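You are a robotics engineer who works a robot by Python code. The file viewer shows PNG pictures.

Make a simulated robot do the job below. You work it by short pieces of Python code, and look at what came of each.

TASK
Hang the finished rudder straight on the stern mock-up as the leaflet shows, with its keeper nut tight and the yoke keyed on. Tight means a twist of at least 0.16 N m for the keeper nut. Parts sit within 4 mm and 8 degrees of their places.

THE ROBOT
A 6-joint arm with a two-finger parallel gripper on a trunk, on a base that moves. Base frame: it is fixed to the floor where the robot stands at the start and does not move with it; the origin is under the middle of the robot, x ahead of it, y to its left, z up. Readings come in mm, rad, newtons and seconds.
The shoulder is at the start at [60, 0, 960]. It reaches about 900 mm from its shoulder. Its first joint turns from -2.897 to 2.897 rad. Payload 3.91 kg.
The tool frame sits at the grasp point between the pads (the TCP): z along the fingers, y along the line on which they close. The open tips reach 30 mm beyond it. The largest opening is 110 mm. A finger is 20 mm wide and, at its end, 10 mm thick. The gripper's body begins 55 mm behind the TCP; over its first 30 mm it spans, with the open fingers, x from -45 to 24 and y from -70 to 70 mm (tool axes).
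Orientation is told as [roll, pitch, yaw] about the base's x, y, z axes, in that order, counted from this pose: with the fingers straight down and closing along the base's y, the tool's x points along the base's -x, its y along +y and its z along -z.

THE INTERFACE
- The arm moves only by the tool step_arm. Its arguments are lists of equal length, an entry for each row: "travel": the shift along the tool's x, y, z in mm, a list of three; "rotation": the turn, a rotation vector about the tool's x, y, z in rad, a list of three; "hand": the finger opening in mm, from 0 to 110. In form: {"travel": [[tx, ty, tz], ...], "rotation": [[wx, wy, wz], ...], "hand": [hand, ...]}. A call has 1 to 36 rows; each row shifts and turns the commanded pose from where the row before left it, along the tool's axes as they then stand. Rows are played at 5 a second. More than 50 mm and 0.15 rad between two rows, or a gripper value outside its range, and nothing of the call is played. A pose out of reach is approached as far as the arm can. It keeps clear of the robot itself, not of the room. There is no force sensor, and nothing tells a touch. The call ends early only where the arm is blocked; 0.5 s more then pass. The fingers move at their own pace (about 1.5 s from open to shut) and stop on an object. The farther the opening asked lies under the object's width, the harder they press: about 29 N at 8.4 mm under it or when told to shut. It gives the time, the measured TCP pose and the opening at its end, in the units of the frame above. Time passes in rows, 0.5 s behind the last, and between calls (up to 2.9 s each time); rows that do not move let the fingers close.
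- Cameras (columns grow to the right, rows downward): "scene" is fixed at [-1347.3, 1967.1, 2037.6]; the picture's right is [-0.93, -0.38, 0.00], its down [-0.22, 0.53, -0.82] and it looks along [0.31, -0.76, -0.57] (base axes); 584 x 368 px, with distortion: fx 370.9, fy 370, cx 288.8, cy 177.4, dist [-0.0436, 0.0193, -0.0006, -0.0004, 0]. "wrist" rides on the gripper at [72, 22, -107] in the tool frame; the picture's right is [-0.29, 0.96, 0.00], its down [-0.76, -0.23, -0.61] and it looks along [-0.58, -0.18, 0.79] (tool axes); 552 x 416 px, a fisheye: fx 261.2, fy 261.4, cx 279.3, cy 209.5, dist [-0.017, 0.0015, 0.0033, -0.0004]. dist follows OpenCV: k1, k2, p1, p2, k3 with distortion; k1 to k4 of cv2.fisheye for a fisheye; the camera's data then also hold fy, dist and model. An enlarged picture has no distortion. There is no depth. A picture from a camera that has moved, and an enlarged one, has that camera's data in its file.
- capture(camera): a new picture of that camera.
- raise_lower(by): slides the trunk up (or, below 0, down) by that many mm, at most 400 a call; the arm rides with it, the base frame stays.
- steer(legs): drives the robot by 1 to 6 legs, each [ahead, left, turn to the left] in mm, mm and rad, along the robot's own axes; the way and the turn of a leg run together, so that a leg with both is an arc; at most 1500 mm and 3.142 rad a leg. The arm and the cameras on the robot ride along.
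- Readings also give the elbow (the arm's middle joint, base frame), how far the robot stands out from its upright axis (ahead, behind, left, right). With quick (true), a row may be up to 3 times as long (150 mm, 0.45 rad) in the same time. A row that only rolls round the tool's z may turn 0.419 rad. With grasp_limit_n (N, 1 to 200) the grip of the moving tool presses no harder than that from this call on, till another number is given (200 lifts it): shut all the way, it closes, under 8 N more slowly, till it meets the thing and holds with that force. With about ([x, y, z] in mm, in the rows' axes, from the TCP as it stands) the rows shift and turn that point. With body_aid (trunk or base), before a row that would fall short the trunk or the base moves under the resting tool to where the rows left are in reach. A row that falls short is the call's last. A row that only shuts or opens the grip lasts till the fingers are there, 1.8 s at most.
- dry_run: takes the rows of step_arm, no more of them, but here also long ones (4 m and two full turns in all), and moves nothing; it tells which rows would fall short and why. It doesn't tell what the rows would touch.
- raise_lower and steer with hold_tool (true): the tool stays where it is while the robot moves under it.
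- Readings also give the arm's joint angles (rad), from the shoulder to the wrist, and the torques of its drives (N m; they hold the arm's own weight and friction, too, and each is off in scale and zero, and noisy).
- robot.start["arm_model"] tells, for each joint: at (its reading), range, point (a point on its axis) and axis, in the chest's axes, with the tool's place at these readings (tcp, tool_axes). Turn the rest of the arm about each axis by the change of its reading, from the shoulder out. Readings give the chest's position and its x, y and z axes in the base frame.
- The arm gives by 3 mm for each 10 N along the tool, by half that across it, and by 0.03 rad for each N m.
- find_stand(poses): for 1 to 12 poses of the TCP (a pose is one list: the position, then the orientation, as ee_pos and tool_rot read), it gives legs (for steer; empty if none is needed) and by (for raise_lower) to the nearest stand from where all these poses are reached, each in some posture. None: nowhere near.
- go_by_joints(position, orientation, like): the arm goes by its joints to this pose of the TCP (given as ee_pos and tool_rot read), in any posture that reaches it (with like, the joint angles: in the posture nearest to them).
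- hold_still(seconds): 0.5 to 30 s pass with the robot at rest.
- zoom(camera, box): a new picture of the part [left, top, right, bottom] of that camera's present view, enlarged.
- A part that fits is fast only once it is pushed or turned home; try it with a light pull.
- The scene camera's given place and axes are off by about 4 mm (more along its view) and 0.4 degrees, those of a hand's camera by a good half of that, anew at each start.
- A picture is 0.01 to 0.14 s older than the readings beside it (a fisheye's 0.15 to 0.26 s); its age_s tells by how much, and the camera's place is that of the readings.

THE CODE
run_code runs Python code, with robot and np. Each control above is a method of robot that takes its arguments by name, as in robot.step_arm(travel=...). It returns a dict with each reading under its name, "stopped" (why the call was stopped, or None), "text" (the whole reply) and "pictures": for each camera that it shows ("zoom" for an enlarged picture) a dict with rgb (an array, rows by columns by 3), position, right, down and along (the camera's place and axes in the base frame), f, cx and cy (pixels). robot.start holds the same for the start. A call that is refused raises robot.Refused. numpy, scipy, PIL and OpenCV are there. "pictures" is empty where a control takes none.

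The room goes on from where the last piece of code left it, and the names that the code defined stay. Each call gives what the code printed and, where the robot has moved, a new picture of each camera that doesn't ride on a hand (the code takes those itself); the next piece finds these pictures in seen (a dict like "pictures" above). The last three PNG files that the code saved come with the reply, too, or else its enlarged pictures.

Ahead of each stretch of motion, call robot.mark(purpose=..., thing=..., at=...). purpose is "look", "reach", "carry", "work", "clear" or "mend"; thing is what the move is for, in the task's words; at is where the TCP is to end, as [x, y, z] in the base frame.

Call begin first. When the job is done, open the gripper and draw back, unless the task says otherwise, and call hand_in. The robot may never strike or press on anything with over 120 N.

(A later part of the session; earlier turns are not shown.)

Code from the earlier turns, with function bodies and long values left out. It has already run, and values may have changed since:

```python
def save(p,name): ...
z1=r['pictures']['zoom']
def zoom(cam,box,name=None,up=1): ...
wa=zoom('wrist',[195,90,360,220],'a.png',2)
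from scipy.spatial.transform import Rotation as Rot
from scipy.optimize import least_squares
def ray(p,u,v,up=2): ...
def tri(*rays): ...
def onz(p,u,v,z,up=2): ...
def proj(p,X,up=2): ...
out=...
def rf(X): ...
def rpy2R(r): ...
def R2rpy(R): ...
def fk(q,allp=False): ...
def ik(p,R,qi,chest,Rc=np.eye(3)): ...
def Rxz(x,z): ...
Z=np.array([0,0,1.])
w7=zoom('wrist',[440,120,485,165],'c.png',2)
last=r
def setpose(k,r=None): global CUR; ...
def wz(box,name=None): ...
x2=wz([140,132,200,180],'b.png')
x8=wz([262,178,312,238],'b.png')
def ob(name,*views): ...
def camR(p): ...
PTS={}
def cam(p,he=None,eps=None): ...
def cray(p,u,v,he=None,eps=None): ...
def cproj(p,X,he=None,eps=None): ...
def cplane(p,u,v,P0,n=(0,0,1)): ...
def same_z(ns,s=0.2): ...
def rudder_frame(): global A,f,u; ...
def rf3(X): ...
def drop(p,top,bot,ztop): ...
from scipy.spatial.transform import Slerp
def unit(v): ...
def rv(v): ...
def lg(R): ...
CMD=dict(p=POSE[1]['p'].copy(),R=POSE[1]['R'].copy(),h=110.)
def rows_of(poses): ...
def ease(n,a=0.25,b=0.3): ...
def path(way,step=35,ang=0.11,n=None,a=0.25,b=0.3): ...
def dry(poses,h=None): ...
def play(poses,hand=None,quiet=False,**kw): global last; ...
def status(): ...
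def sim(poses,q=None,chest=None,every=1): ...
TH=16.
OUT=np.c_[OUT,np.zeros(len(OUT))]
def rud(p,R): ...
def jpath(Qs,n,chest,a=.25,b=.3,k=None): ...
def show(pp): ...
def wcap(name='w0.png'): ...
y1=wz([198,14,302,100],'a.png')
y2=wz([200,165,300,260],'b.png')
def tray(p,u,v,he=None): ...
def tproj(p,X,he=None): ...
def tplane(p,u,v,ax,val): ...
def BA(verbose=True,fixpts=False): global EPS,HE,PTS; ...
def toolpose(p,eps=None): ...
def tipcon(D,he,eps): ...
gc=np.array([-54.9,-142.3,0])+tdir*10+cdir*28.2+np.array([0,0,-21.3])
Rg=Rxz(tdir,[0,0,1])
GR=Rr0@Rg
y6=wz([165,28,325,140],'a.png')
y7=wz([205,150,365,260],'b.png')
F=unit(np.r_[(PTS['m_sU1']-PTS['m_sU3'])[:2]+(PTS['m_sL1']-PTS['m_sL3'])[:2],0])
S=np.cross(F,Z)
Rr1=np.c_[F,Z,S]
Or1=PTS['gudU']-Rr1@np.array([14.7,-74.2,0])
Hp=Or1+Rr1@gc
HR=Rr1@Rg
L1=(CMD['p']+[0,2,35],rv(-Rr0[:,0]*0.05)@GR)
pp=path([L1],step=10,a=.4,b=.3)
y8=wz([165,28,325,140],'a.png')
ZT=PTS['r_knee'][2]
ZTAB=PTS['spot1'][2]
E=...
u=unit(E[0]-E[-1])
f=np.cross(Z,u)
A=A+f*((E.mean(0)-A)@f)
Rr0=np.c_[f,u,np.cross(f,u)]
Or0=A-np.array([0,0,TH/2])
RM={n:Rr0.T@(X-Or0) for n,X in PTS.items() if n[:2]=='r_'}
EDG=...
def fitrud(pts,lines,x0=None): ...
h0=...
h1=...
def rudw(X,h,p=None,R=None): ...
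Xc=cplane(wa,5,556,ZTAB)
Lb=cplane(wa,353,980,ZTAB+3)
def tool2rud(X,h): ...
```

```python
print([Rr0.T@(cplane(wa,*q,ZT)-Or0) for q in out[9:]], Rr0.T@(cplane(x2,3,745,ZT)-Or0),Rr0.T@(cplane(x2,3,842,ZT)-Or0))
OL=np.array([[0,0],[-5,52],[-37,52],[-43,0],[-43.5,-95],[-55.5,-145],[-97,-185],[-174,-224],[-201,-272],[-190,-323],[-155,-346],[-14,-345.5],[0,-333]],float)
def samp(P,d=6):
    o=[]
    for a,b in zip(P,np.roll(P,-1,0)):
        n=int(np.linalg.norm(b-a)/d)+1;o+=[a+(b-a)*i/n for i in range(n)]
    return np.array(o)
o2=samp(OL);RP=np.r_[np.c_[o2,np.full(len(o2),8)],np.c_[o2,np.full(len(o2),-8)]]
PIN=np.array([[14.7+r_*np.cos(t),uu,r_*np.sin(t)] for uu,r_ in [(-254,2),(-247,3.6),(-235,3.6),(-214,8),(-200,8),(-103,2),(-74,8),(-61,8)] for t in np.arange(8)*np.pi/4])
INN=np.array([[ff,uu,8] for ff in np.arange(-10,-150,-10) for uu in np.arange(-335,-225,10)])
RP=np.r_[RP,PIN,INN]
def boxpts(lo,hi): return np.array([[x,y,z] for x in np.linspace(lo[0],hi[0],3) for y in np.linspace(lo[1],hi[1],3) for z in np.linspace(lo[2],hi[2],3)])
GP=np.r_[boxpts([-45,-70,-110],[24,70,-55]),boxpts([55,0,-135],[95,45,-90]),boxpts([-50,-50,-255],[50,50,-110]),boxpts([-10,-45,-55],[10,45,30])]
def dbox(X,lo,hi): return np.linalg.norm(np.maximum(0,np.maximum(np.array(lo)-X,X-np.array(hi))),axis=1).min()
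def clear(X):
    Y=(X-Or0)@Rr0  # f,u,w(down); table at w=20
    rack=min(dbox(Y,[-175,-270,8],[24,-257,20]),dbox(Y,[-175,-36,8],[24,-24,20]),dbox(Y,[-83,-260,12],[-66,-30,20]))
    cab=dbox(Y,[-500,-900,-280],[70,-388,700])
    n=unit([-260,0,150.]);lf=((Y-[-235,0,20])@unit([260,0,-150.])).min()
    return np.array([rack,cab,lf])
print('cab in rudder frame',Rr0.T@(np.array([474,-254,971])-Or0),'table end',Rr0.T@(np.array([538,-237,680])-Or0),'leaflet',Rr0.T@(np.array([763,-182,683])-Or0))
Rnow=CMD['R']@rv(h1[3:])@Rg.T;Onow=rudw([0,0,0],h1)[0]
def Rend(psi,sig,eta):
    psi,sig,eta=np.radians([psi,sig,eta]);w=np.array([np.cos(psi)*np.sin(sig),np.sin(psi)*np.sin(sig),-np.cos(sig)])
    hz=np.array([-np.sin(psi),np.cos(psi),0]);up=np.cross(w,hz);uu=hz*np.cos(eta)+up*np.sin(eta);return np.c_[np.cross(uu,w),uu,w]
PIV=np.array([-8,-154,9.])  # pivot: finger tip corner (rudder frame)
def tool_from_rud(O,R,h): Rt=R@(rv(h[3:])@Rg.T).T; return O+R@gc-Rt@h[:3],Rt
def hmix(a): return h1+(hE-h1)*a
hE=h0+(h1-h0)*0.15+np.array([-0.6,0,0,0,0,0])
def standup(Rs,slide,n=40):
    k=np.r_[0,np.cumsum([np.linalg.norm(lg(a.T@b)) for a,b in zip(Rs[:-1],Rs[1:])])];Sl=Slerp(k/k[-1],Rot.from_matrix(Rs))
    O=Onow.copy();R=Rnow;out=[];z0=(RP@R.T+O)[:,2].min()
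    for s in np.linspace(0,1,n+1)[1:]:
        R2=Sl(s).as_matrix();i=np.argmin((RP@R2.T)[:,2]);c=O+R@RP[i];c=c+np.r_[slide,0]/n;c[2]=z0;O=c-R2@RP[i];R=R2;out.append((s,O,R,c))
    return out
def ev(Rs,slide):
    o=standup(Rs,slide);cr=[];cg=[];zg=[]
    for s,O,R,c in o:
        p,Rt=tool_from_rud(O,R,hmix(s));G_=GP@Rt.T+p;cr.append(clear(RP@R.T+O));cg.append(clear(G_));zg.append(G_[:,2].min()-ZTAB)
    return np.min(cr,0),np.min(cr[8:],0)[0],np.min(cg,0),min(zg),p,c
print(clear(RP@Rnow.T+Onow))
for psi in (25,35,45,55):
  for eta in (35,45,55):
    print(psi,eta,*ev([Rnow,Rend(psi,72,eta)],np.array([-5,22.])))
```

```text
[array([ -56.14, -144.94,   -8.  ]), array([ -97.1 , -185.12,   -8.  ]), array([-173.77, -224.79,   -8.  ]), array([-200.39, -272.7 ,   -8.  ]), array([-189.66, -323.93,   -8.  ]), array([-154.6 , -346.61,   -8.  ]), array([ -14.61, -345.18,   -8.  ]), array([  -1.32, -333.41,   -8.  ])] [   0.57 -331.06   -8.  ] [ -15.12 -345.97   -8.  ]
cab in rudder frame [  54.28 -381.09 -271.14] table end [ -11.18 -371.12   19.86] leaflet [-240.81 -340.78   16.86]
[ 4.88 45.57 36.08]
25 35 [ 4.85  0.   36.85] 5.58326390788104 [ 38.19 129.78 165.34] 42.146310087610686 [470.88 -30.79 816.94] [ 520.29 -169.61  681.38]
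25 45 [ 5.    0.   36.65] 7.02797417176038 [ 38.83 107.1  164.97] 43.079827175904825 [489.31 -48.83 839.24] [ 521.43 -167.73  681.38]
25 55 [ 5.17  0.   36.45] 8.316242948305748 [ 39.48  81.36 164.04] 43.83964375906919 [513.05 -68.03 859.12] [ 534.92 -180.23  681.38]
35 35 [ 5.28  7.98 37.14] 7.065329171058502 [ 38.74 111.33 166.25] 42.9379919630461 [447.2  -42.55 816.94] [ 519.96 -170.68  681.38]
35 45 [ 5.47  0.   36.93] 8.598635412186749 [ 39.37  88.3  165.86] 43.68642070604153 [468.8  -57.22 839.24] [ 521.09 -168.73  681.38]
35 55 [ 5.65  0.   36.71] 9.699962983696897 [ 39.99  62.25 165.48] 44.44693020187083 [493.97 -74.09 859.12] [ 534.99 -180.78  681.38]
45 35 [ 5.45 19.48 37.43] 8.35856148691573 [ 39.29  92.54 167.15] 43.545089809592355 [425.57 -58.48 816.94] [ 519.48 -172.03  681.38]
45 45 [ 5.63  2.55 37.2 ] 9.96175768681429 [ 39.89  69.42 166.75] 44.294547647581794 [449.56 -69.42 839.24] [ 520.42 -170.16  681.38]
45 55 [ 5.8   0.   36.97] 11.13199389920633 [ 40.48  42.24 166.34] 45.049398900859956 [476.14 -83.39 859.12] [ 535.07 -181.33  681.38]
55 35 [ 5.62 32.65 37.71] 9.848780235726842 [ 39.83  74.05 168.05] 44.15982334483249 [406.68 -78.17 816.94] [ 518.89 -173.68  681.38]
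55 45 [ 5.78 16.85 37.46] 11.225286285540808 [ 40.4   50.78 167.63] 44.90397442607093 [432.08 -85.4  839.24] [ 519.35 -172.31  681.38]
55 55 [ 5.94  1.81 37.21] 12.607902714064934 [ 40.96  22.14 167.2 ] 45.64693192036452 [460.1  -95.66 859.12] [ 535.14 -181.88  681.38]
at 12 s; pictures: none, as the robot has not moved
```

```python
RE=Rend(55,74,38)
o=standup([Rnow,RE],np.array([-5,24.]),n=200)
print(ev([Rnow,RE],np.array([-5,24.])))
n=22
ss=ease(n,.25,.2);up1=[]
for s in ss:
    _,O,R,c=o[min(199,max(0,int(round(s*200))-1))];up1.append(tool_from_rud(O,R,hmix(min(1,s*1.3))))
print([round(np.linalg.norm(lg(a[1].T@b[1])),3) for a,b in zip([(CMD['p'],CMD['R'])]+up1,up1)])
qe=sim(up1,every=3)
for (p,R) in up1[::3]: print(p)
DRV=np.array([-20,283,0.])
Rr1=np.c_[F,Z,S];Or1=PTS['gudU']-Rr1@np.array([14.7,-74.2,0])
Pre=tool_from_rud(Or1+Z*44-F*40-DRV,Rr1,hE);print(Pre[0])
sv=dict(CMD);CMD.update(p=up1[-1][0],R=up1[-1][1])
def at(p,R): return (np.array(p,float),R@(rv(hE[3:])@Rg.T).T)
way=[at(up1[-1][0]+[8,14,45],Rend(52,83,46)),at([500,15,945],Rend(33,89,70)),Pre]
up2=path(way,step=30,ang=.1,a=.2)
print(len(up2));sim(up2,qe,every=3)
for p,R in up2[::2]:
    X=rudw(RP,hE,p,R);print(p.round(),clear(X).round(),clear(GP@R.T+p).round(),'low',X[:,2].min().round(),'nz',(R@rv(hE[3:]))[2,2].round(2))
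CMD.update(sv)
dry(up1+up2[1::2][:13]+[up2[-1]])
```

```text
(array([ 5.7 , 26.7 , 37.67]), np.float64(10.406889541067283), array([ 40.08,  67.31, 167.96]), np.float64(44.391741122501685), array([411.11, -82.12, 824.55]), array([ 518.97, -171.33,  681.38]))
[np.float64(0.006), np.float64(0.019), np.float64(0.038), np.float64(0.045), np.float64(0.064), np.float64(0.071), np.float64(0.077), np.float64(0.077), np.float64(0.071), np.float64(0.077), np.float64(0.077), np.float64(0.077), np.float64(0.071), np.float64(0.077), np.float64(0.077), np.float64(0.07), np.float64(0.072), np.float64(0.072), np.float64(0.054), np.float64(0.042), np.float64(0.024), np.float64(0.006)]
[[ 0.51  0.87  1.49  0.06  0.82  0.68  0.  ]
 [ 0.56  0.84  1.51  0.2   0.82  0.52  0.  ]
 [ 0.69  0.8   1.54  0.46  0.89  0.2   0.  ]
 [ 0.83  0.81  1.55  0.67  1.04 -0.07  0.  ]
 [ 0.96  0.85  1.52  0.8   1.23 -0.27  0.  ]
 [ 1.07  0.94  1.46  0.88  1.44 -0.42  0.  ]
 [ 1.16  1.03  1.41  0.94  1.61 -0.53  0.  ]
 [ 1.19  1.07  1.39  0.96  1.67 -0.57  0.  ]]
[525.01  -2.48 756.47]
[518.89  -6.12 763.97]
[503.92 -15.66 785.65]
[485.02 -28.73 803.83]
[463.84 -44.04 816.93]
[441.22 -60.82 824.29]
[419.11 -76.46 825.52]
[411.11 -82.16 824.55]
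[624.11 107.21 961.7 ]
19
[[ 1.19  1.07  1.39  0.96  1.68 -0.56  0.  ]
 [ 1.18  1.02  1.45  1.07  1.76 -0.42  0.  ]
 [ 1.12  0.87  1.64  1.29  1.68 -0.2   0.  ]
 [ 0.97  0.74  1.83  1.58  1.53 -0.01  0.  ]
 [ 0.74  0.67  1.97  2.    1.34  0.05  0.  ]
 [ 0.49  0.64  1.99  2.42  1.16  0.06  0.  ]
 [ 0.4   0.64  1.97  2.56  1.1   0.05  0.  ]]
[411. -82. 827.] [ 16.  27. 174.] [132.  79. 333.] low 683.0 nz -0.27
[414. -76. 849.] [ 15.  29. 180.] [145.  79. 342.] low 696.0 nz -0.2
[424. -61. 882.] [ 23.  31. 185.] [161.  85. 348.] low 715.0 nz -0.1
[449. -34. 913.] [ 43.  43. 183.] [185. 102. 338.] low 730.0 nz -0.06
[482.  -2. 938.] [ 60.  66. 172.] [205. 128. 317.] low 742.0 nz -0.03
[516.  29. 949.] [ 58.  92. 157.] [194. 161. 291.] low 746.0 nz -0.0
[554.  58. 956.] [ 61. 121. 139.] [196. 203. 260.] low 749.0 nz 0.01
[592.  85. 961.] [ 64. 148. 118.] [206. 240. 224.] low 751.0 nz 0.01
[616. 102. 962.] [ 61. 167. 104.] [211. 264. 201.] low 752.0 nz 0.0
[624. 107. 962.] [ 61. 174.  98.] [213. 272. 192.] low 752.0 nz -0.0
every row is in reach
at 12 s; pictures: scene
```

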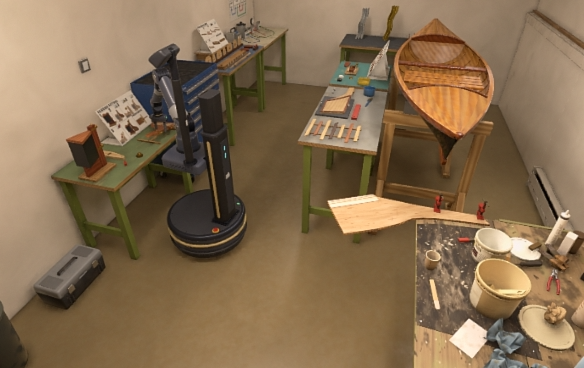

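```python
o=standup([Rnow,RE],np.array([-5,24.]),n=1000);up1=[]
for s in ease(24,.25,.2):
    _,O,R,c=o[min(999,max(0,int(round(s*1000))-1))];a=min(1,s*2);up1.append(tool_from_rud(O,R,hmix(a*(2-a)*0.5+a*0.5)))
robot.mark(purpose='carry',thing='rudder',at=up1[-1][0].round(1).tolist())
play(up1)
setpose(6)
ya=wz([165,28,325,140],'a.png');yb=wz([205,150,365,260],'c.png')
s=zoom('scene',[120,90,200,160],'b.png',2)
```

```text
t 16.6 stopped None pos [411.7 -82.  825. ] err [0.59 0.16 0.45] rot err mrad [ 0.54  4.98 -1.12] grip 55.5
   q [ 1.19  1.07  0.    1.38  0.96  1.68 -0.56] tau [  0.93 -21.42   0.02  -4.53   1.35   1.59  -0.32] chest [50.0, 215.6, 959.0]
at 17 s; pictures: scene, a.png, c.png, b.png
```

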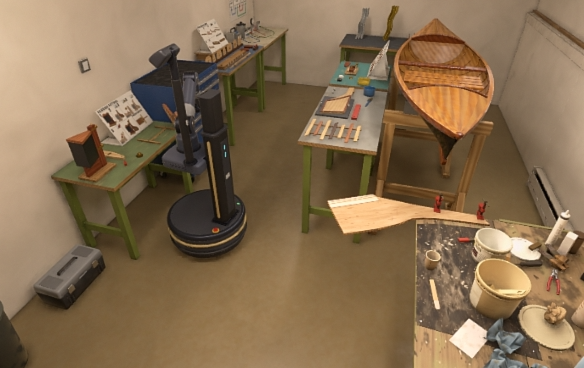

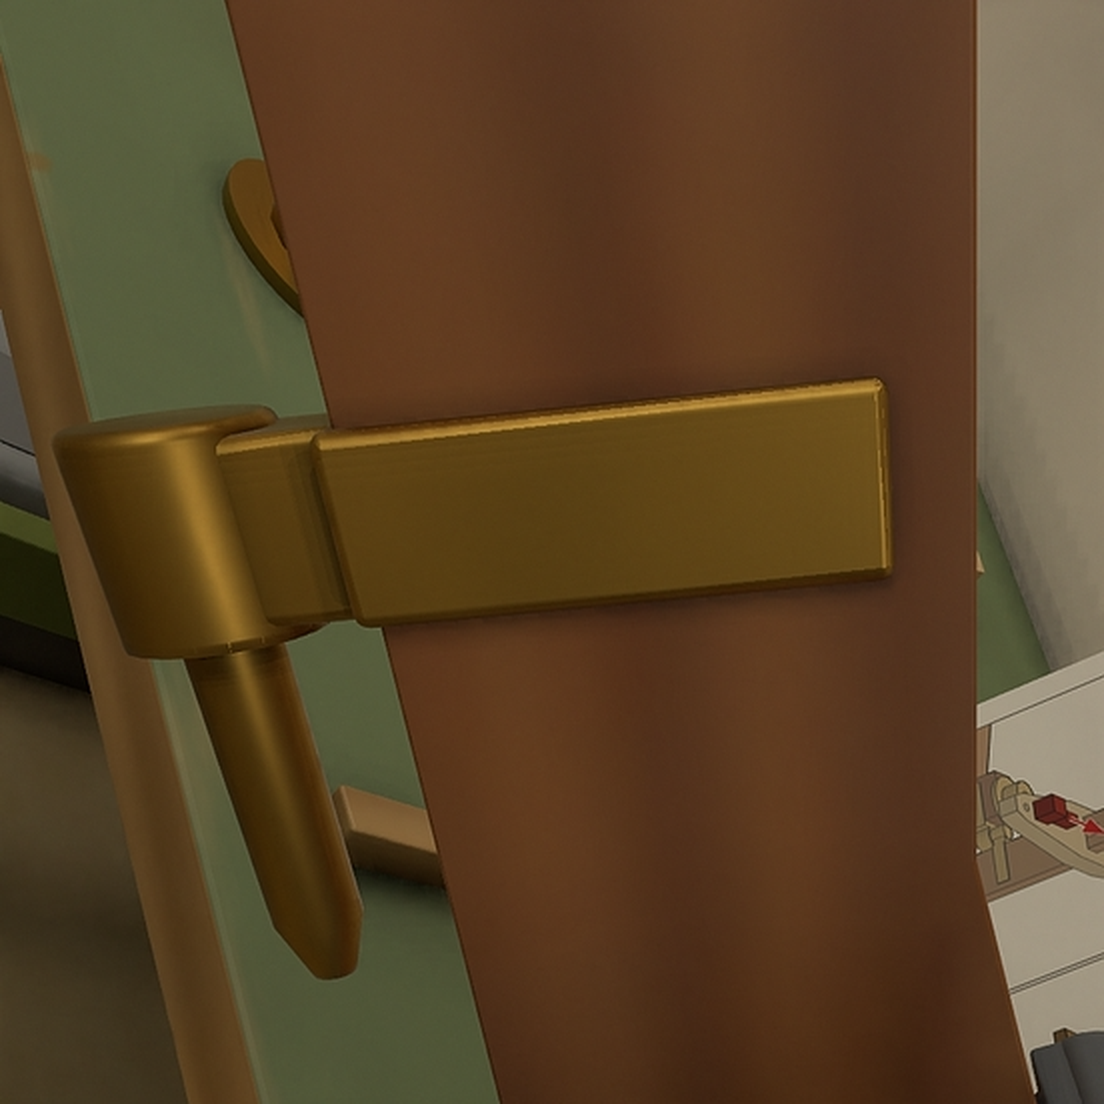

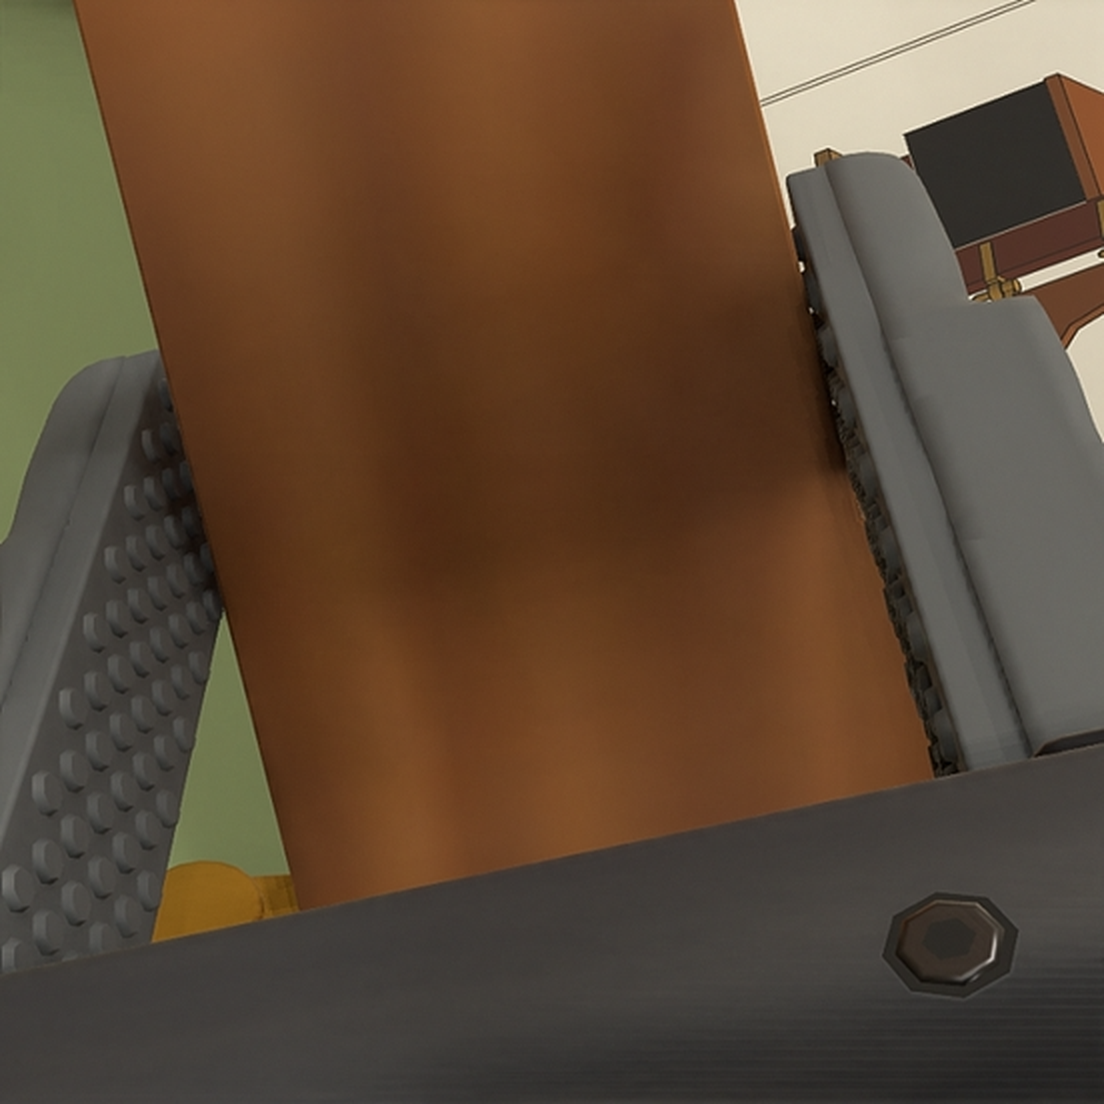

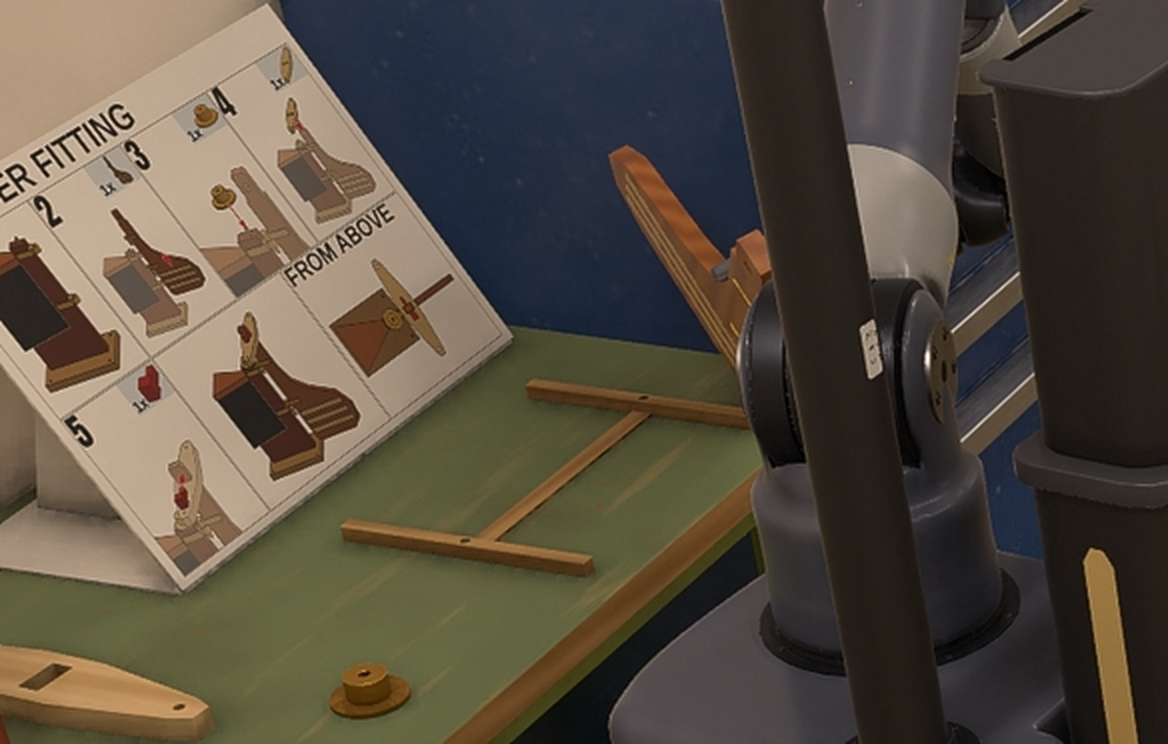

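```python
h2=fitrud([('r_sU1',ya,362,626),('r_sU3',ya,884,379),('r_sU4',ya,891,577),('r_tipU',ya,337,975),('r_knee',ya,974,868)],[('front',ya,224,2),('front',ya,499,1101),('aft',ya,974,2),('front',yb,75,2),('front',yb,301,909)])
print(tool2rud([[10,-28,30],[10,-38,30],[10,-28,10],[10,-38,10],[-10,-28,30],[-10,-28,10]],h2))
X=rudw(RP,h2);print(X[np.argmin(X[:,2])],clear(X),(CMD['R']@rv(h2[3:]))[2,2])
```

```text
t [-3.77 -0.84 -1.25] rot deg [-0.88  2.24 -1.44] sd [0.09 0.12 0.39] [0.37 0.32 0.07] res [-1.2  1.1 -0.1  1.   1.2 -0.   0.7 -1.2  2.  -1.6 -0.6 -0.8  1.4  1.7  0.9]
[[   4.49 -132.67   10.06]
 [  14.27 -134.75    9.91]
 [   4.36 -131.84   -9.92]
 [  14.14 -133.92  -10.07]
 [   0.31 -152.21    9.28]
 [   0.18 -151.38  -10.7 ]]
[ 523.55 -168.95  682.07] [ 14.55  28.62 171.67] -0.25229522776604085
at 17 s; pictures: none, as the robot has not moved
```

```python
hE=h2
Pre=tool_from_rud(Or1+Z*44-F*42-DRV,Rr1,hE)
way=[at(CMD['p']+[8,14,45],Rend(52,84,46)),at([500,15,945],Rend(33,89,70)),Pre]
up2=path(way,step=26,ang=.085,a=.25)
print(len(up2),min(clear(rudw(RP,hE,p,R)).min() for p,R in up2),[round(rudw(RP,hE,p,R)[:,2].min()) for p,R in up2])
robot.mark(purpose='carry',thing='rudder',at=Pre[0].round(1).tolist())
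play(up2)
setpose(7)
w=wcap()
yc=wz([165,28,325,140],'a.png')
s=zoom('scene',[70,90,170,180],'b.png',2)
```

```text
23 11.953239056910657 [683, 685, 690, 696, 703, 710, 717, 723, 730, 736, 740, 743, 744, 746, 747, 749, 750, 751, 752, 752, 752, 753, 752]
t 21.6 stopped None pos [625.8 104.  963. ] err [ 0.66 -1.12  0.23] rot err mrad [-3.66 -3.07 -3.37] grip 55.5
   q [0.41 0.62 0.   1.96 2.52 1.06 0.1 ] tau [  1.4  -16.39   0.03  -6.01   0.45   2.12  -0.17] chest [49.6, 218.4, 959.5]
at 22 s; pictures: scene, w0.png, a.png, b.png
```

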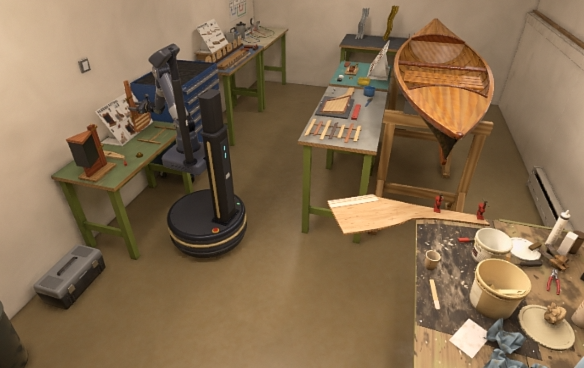

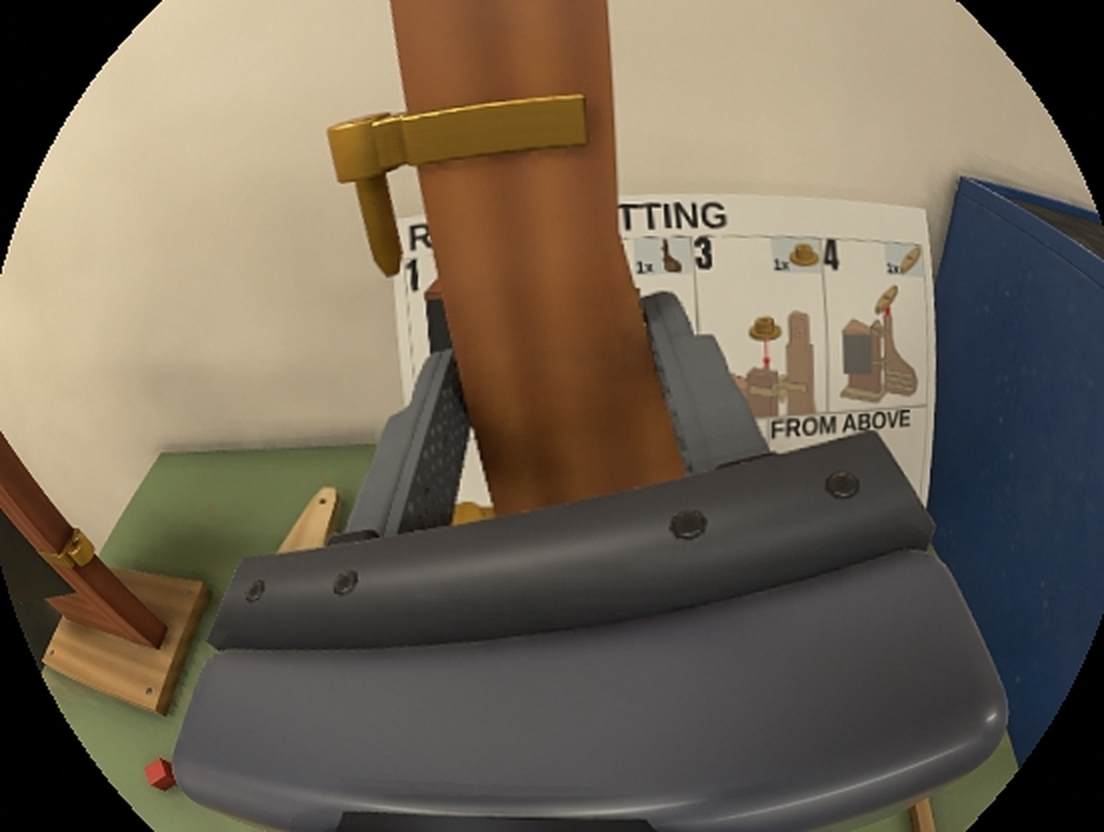

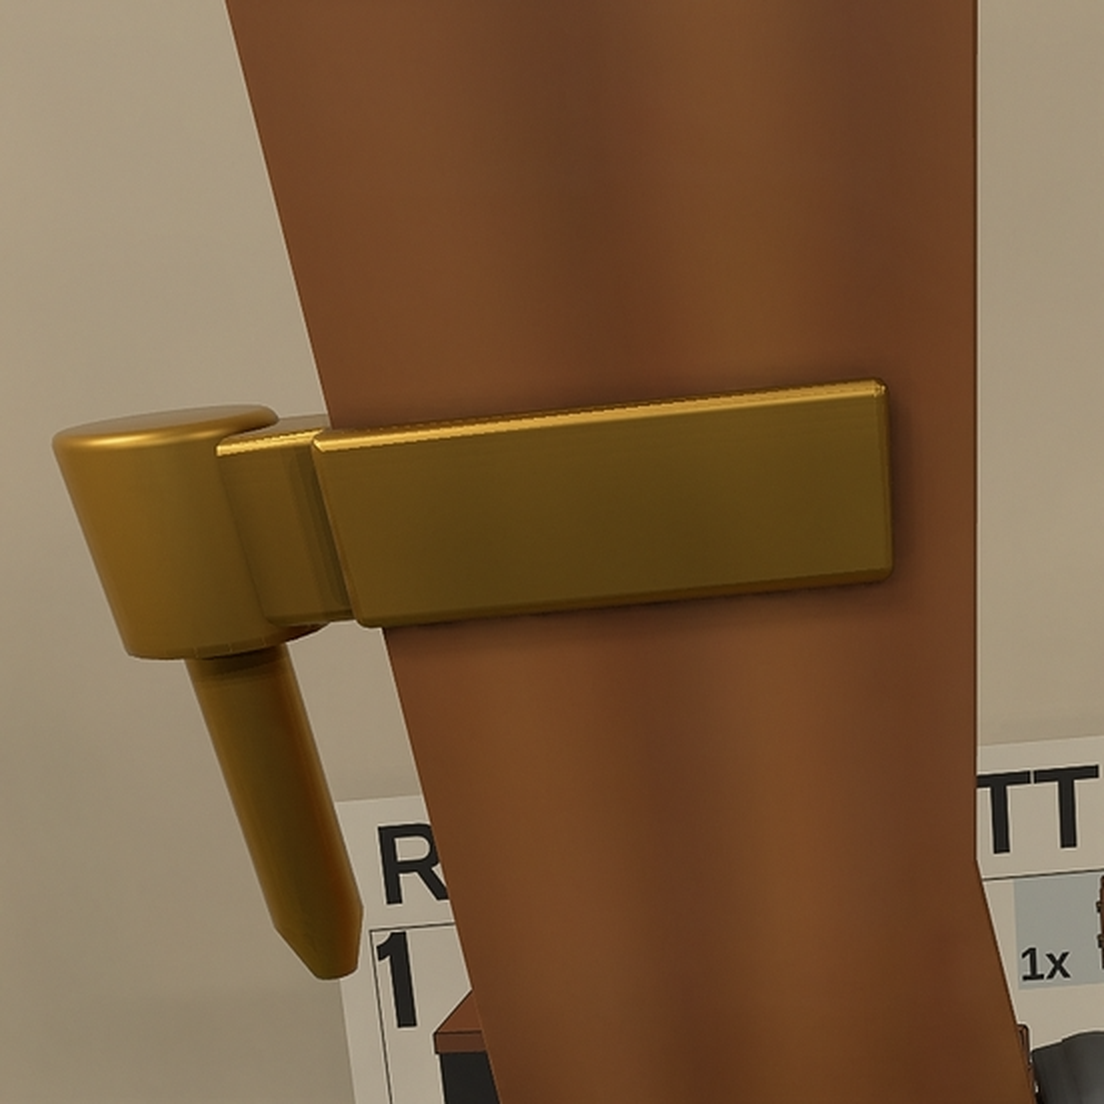

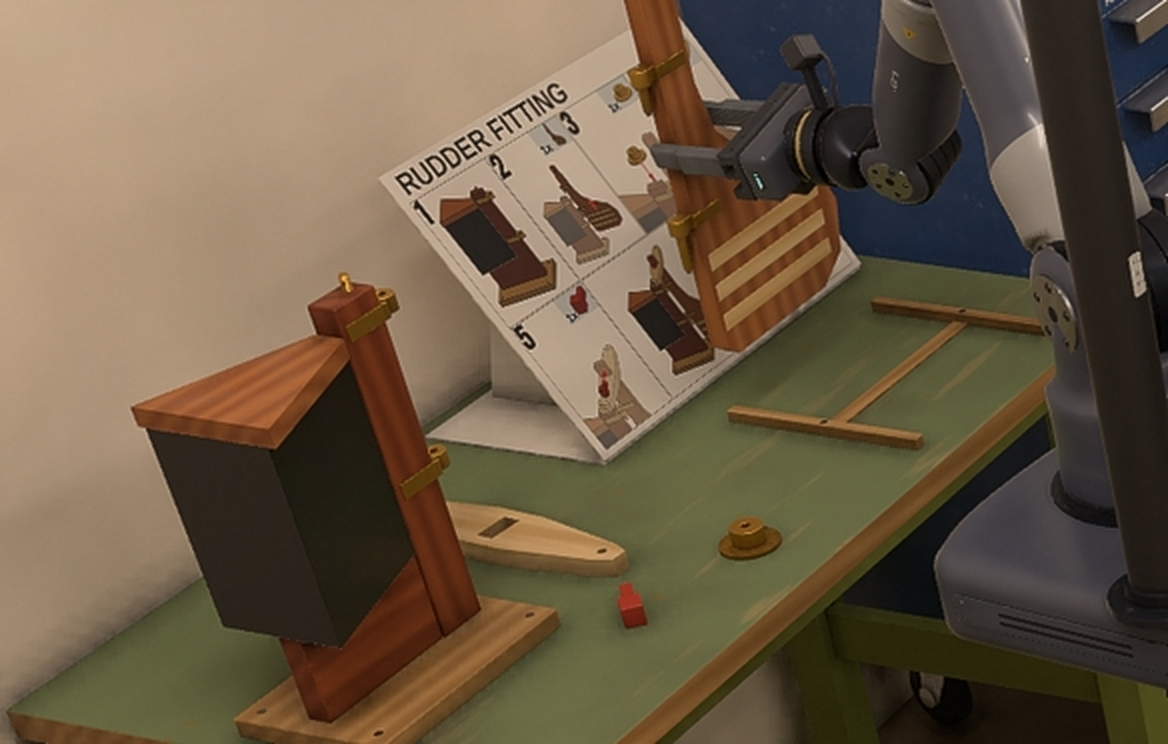

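```python
def sz(box,name=None):
    p=zoom('scene',[float(b) for b in box],name,2);p['pose']='S';return p
yd=wz([10,255,110,362],'a.png')
ye=wz([205,150,365,260])
s7=sz([122,90,146,132],'b.png')
R7=toolpose(yc);CMD7=dict(CMD)
robot.mark(purpose='carry',thing='rudder',at=(CMD['p']+DRV).round(1).tolist())
last=robot.steer(legs=[[float(DRV[0]),float(DRV[1]),0]]);print(last['text'])
setpose(8)
w=wcap()
```

```text
t: 23.7
ee_pos: [607.4, 395.2, 962.2]
tool_rot: [1.367, 1.358, -1.652]
grip_width: 55.5
joint angles: [0.414, 0.625, 0.0, 1.96, 2.519, 1.059, 0.105]
joint torques: [0.73, -16.73, -0.17, -6.03, 0.49, 2.1, -0.18]
elbow: [262.3, 430.6, 1275.0]
trunk travel left (down, up): [-400.0, 190.0]
robot x, y, heading: [29.7, 512.6, -0.009]
stands out: [611.0, 296.0, 296.0, 296.0]
chest position: [31.3, 508.9, 960.0]
chest axes: [[1.0, -0.0044, -0.0009], [0.0044, 1.0, 0.0002], [0.0009, -0.0002, 1.0]]
at 24 s; pictures: scene, a.png, b.png, w0.png
```

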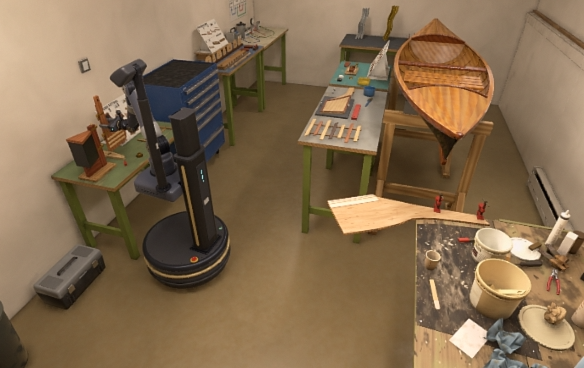

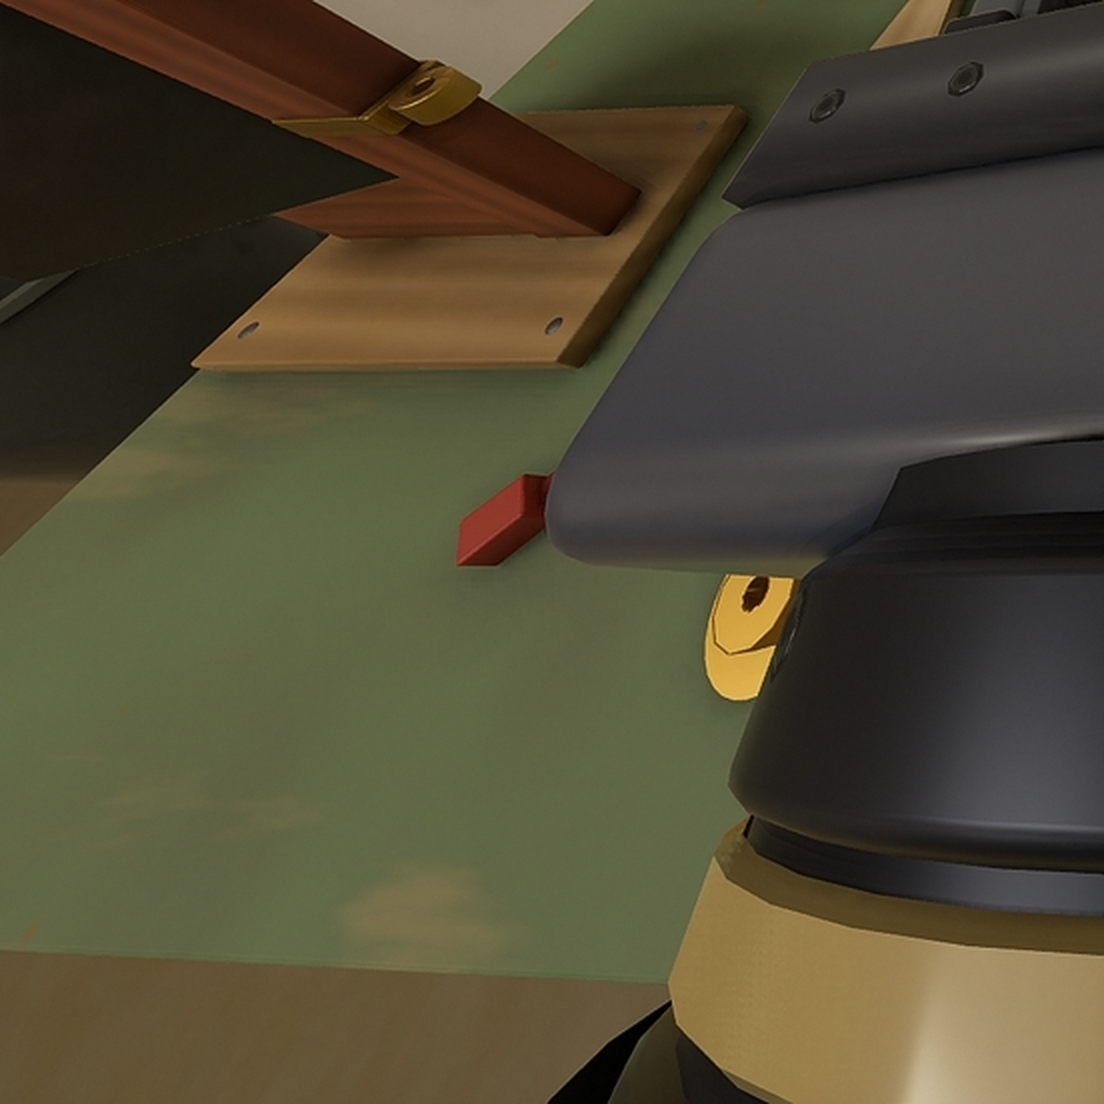

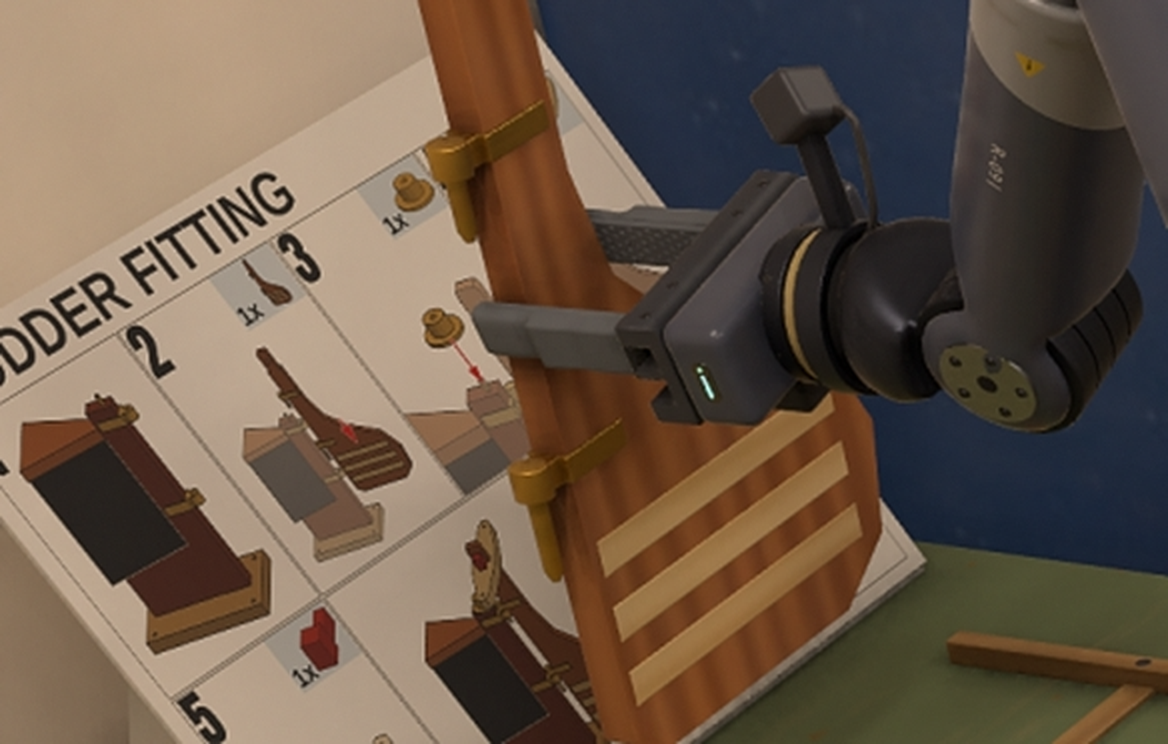

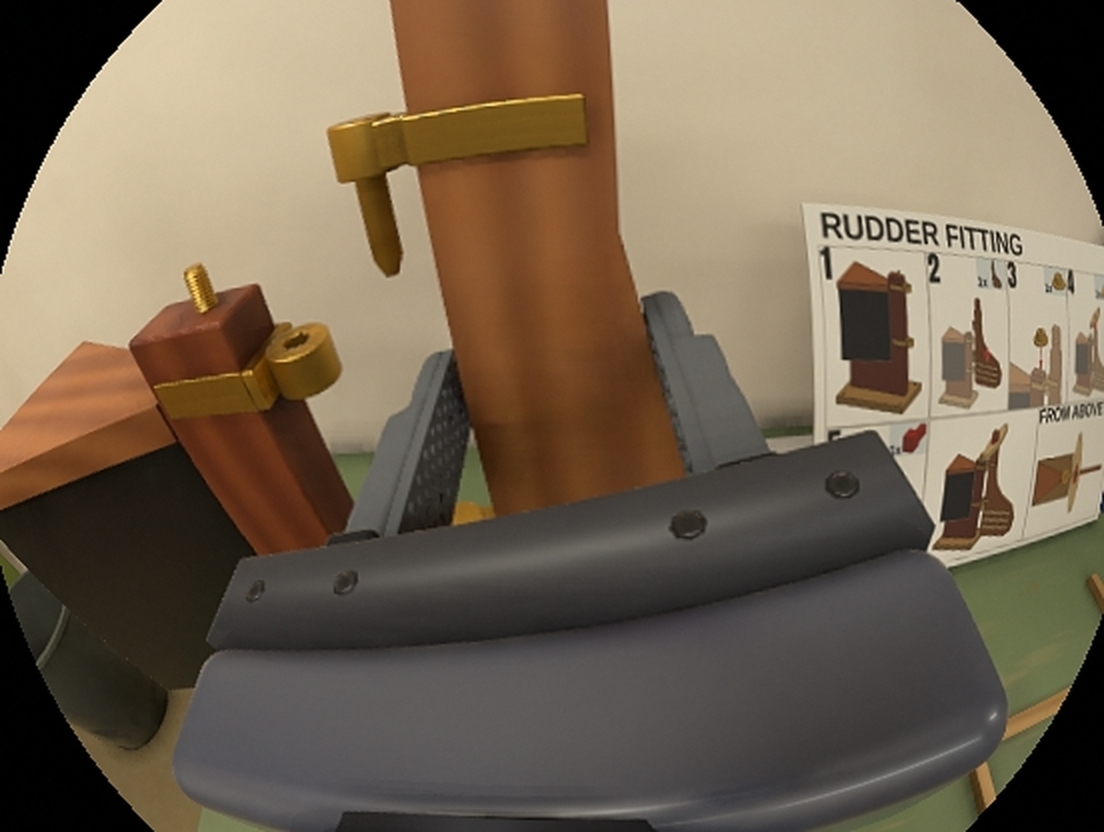

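```python
yf=wz([62,125,178,215],'a.png')
yg=wz([165,28,325,140])
yh=wz([110,195,180,280],'c.png')
s8=sz([84,112,118,160],'b.png')
for n in ['gudU','stud','m_sU1','m_sU2','m_sU3','m_top1','m_top2','m_top3']: print(n,cproj(yf,PTS[n]))
print(np.abs(yg['rgb'][:300,130:480].astype(float)-yc['rgb'][:300,130:480]).mean())
```

```text
gudU [[863.7  651.72]]
stud [[377.3 366. ]]
m_sU1 [[224.49 774.79]]
m_sU2 [[324.63 890.7 ]]
m_sU3 [[646.38 745.68]]
m_top1 [[538.13 582.87]]
m_top2 [[ 62.13 614.87]]
m_top3 [[267.95 488.11]]
4.264949206349207
at 24 s; pictures: a.png, c.png, b.png
```

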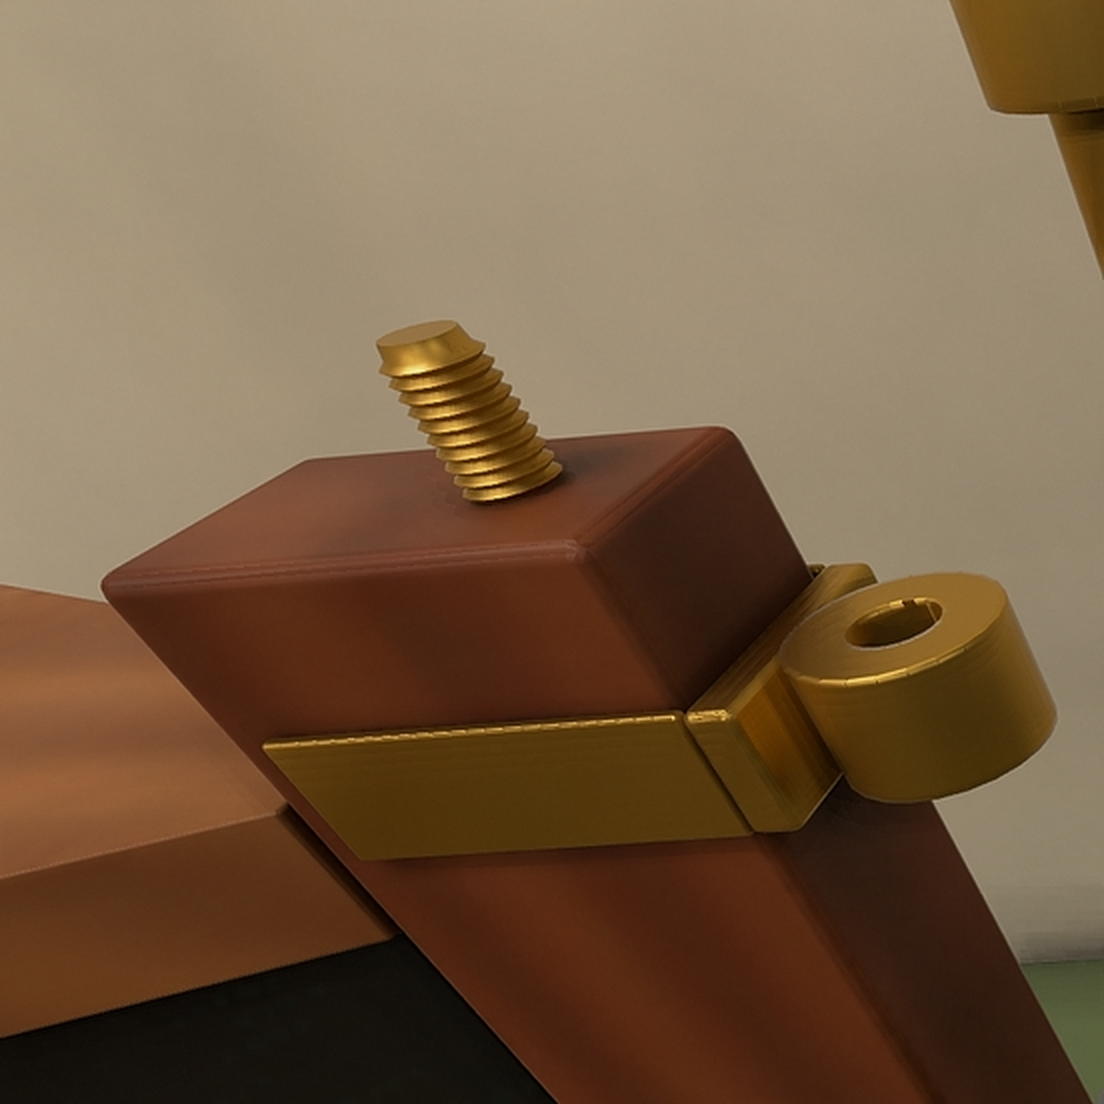

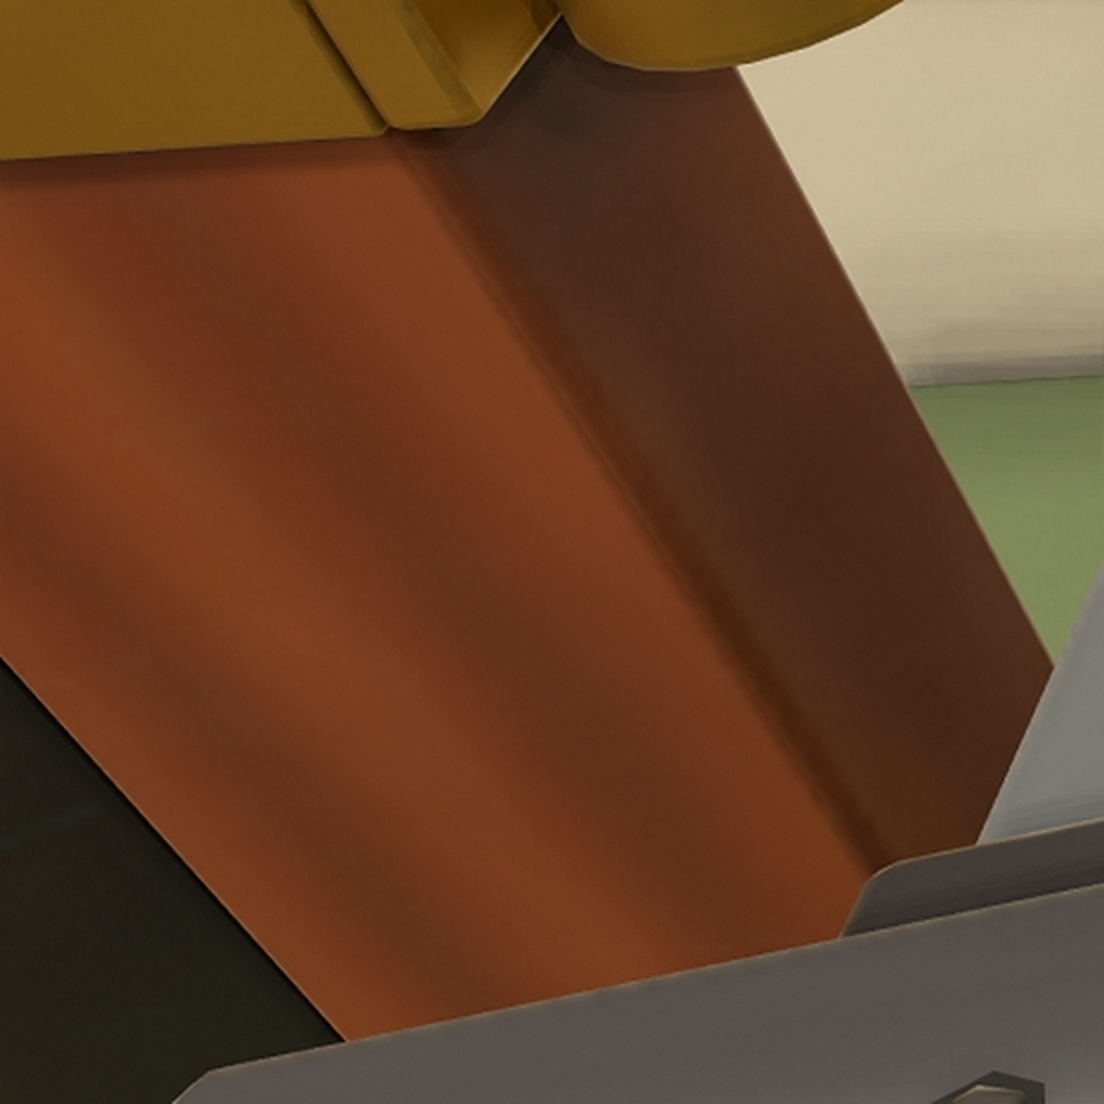

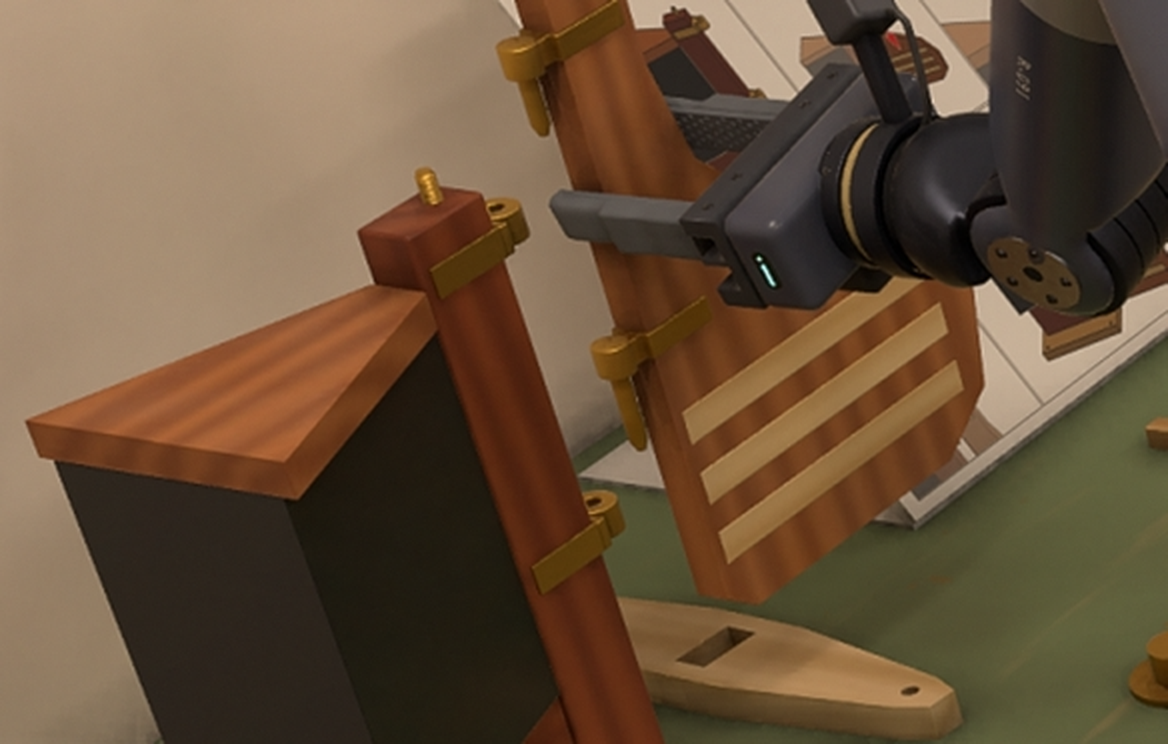

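```python
ob('gudU',(yf,894,623),(s8,501,206));ob('stud',(yf,417,334),(s8,425,171));ob('m_sU1',(yf,262,746),(s8,430,267));ob('m_sU2',(yf,361,860),(s8,441,297));ob('m_sU3',(yf,682,713))
ob('m_top1',(yf,577,548));ob('m_top2',(yf,102,583),(s8,408,241));ob('m_top3',(yf,305,460),(s8,358,232))
ob('gudL',(yd,424,83),(s8,597,501));ob('screw1',(yd,554,326));ob('screw3',(yd,702,125),(w7,177,711));ob('m_sL1',(yd,272,122),(s8,532,566));ob('m_sL2',(s8,542,594));ob('y_hole',(s8,910,690))
ob('k_2',(yd,458,527));ob('k_1',(yd,456,565))
BA()
for n in ['gudU','gudL','stud','m_sU1','m_sU2','m_sU3','m_sL1','m_sL3','m_top1','m_top2','m_top3','nut','screw1','screw3','y_hole']: print(n,PTS[n])
tp,tR=toolpose(yf);print(tp,R2rpy(tR))
```

```text
HE tool [1.83 1.42 0.42] [-0.49  1.38 -0.09] sd [0.41 0.4  0.72] [0.96 1.03 1.52] rms 1.009290385164427
 eps 0 [0.29 1.25 0.39] [-0.5  -0.65  0.95]
 eps 1 [-0.47 -1.02  0.1 ] [ 1.36  0.59 -1.64]
 eps 2 [ 0.17 -0.34 -0.49] [-0.07  0.74  0.32]
 eps 3 [-1.43 -0.86  1.62] [-0.78  0.57  0.  ]
 eps 7 [-0.98 -0.45 -0.81] [-0.7   0.63  0.02]
 eps 8 [-0.41  1.7  -0.44] [-0.    0.97  1.02]
 eps S [-1.    1.12  4.19] [-5.   -1.23  3.84]
  big gudL 7 [-2.97  4.35]
gudU [616.5  470.69 981.  ]
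gudL [616.66 470.98 841.25]
stud [ 614.42  499.34 1010.72]
m_sU1 [597.63 523.22 980.51]
m_sU2 [597.3  523.14 966.98]
m_sU3 [602.27 483.7  980.35]
m_sL1 [597.5  523.18 840.86]
m_sL3 [601.75 483.25 840.98]
m_top1 [603.77 485.31 995.96]
m_top2 [599.4  527.76 996.19]
m_top3 [622.93 530.48 996.58]
nut [493.29 294.43 700.98]
screw1 [561.61 474.54 698.81]
screw3 [670.88 485.94 699.01]
y_hole [580.27 372.36 698.79]
[608.09 395.24 963.26] [ 1.37  1.36 -1.65]
at 24 s; pictures: none, as the robot has not moved
```

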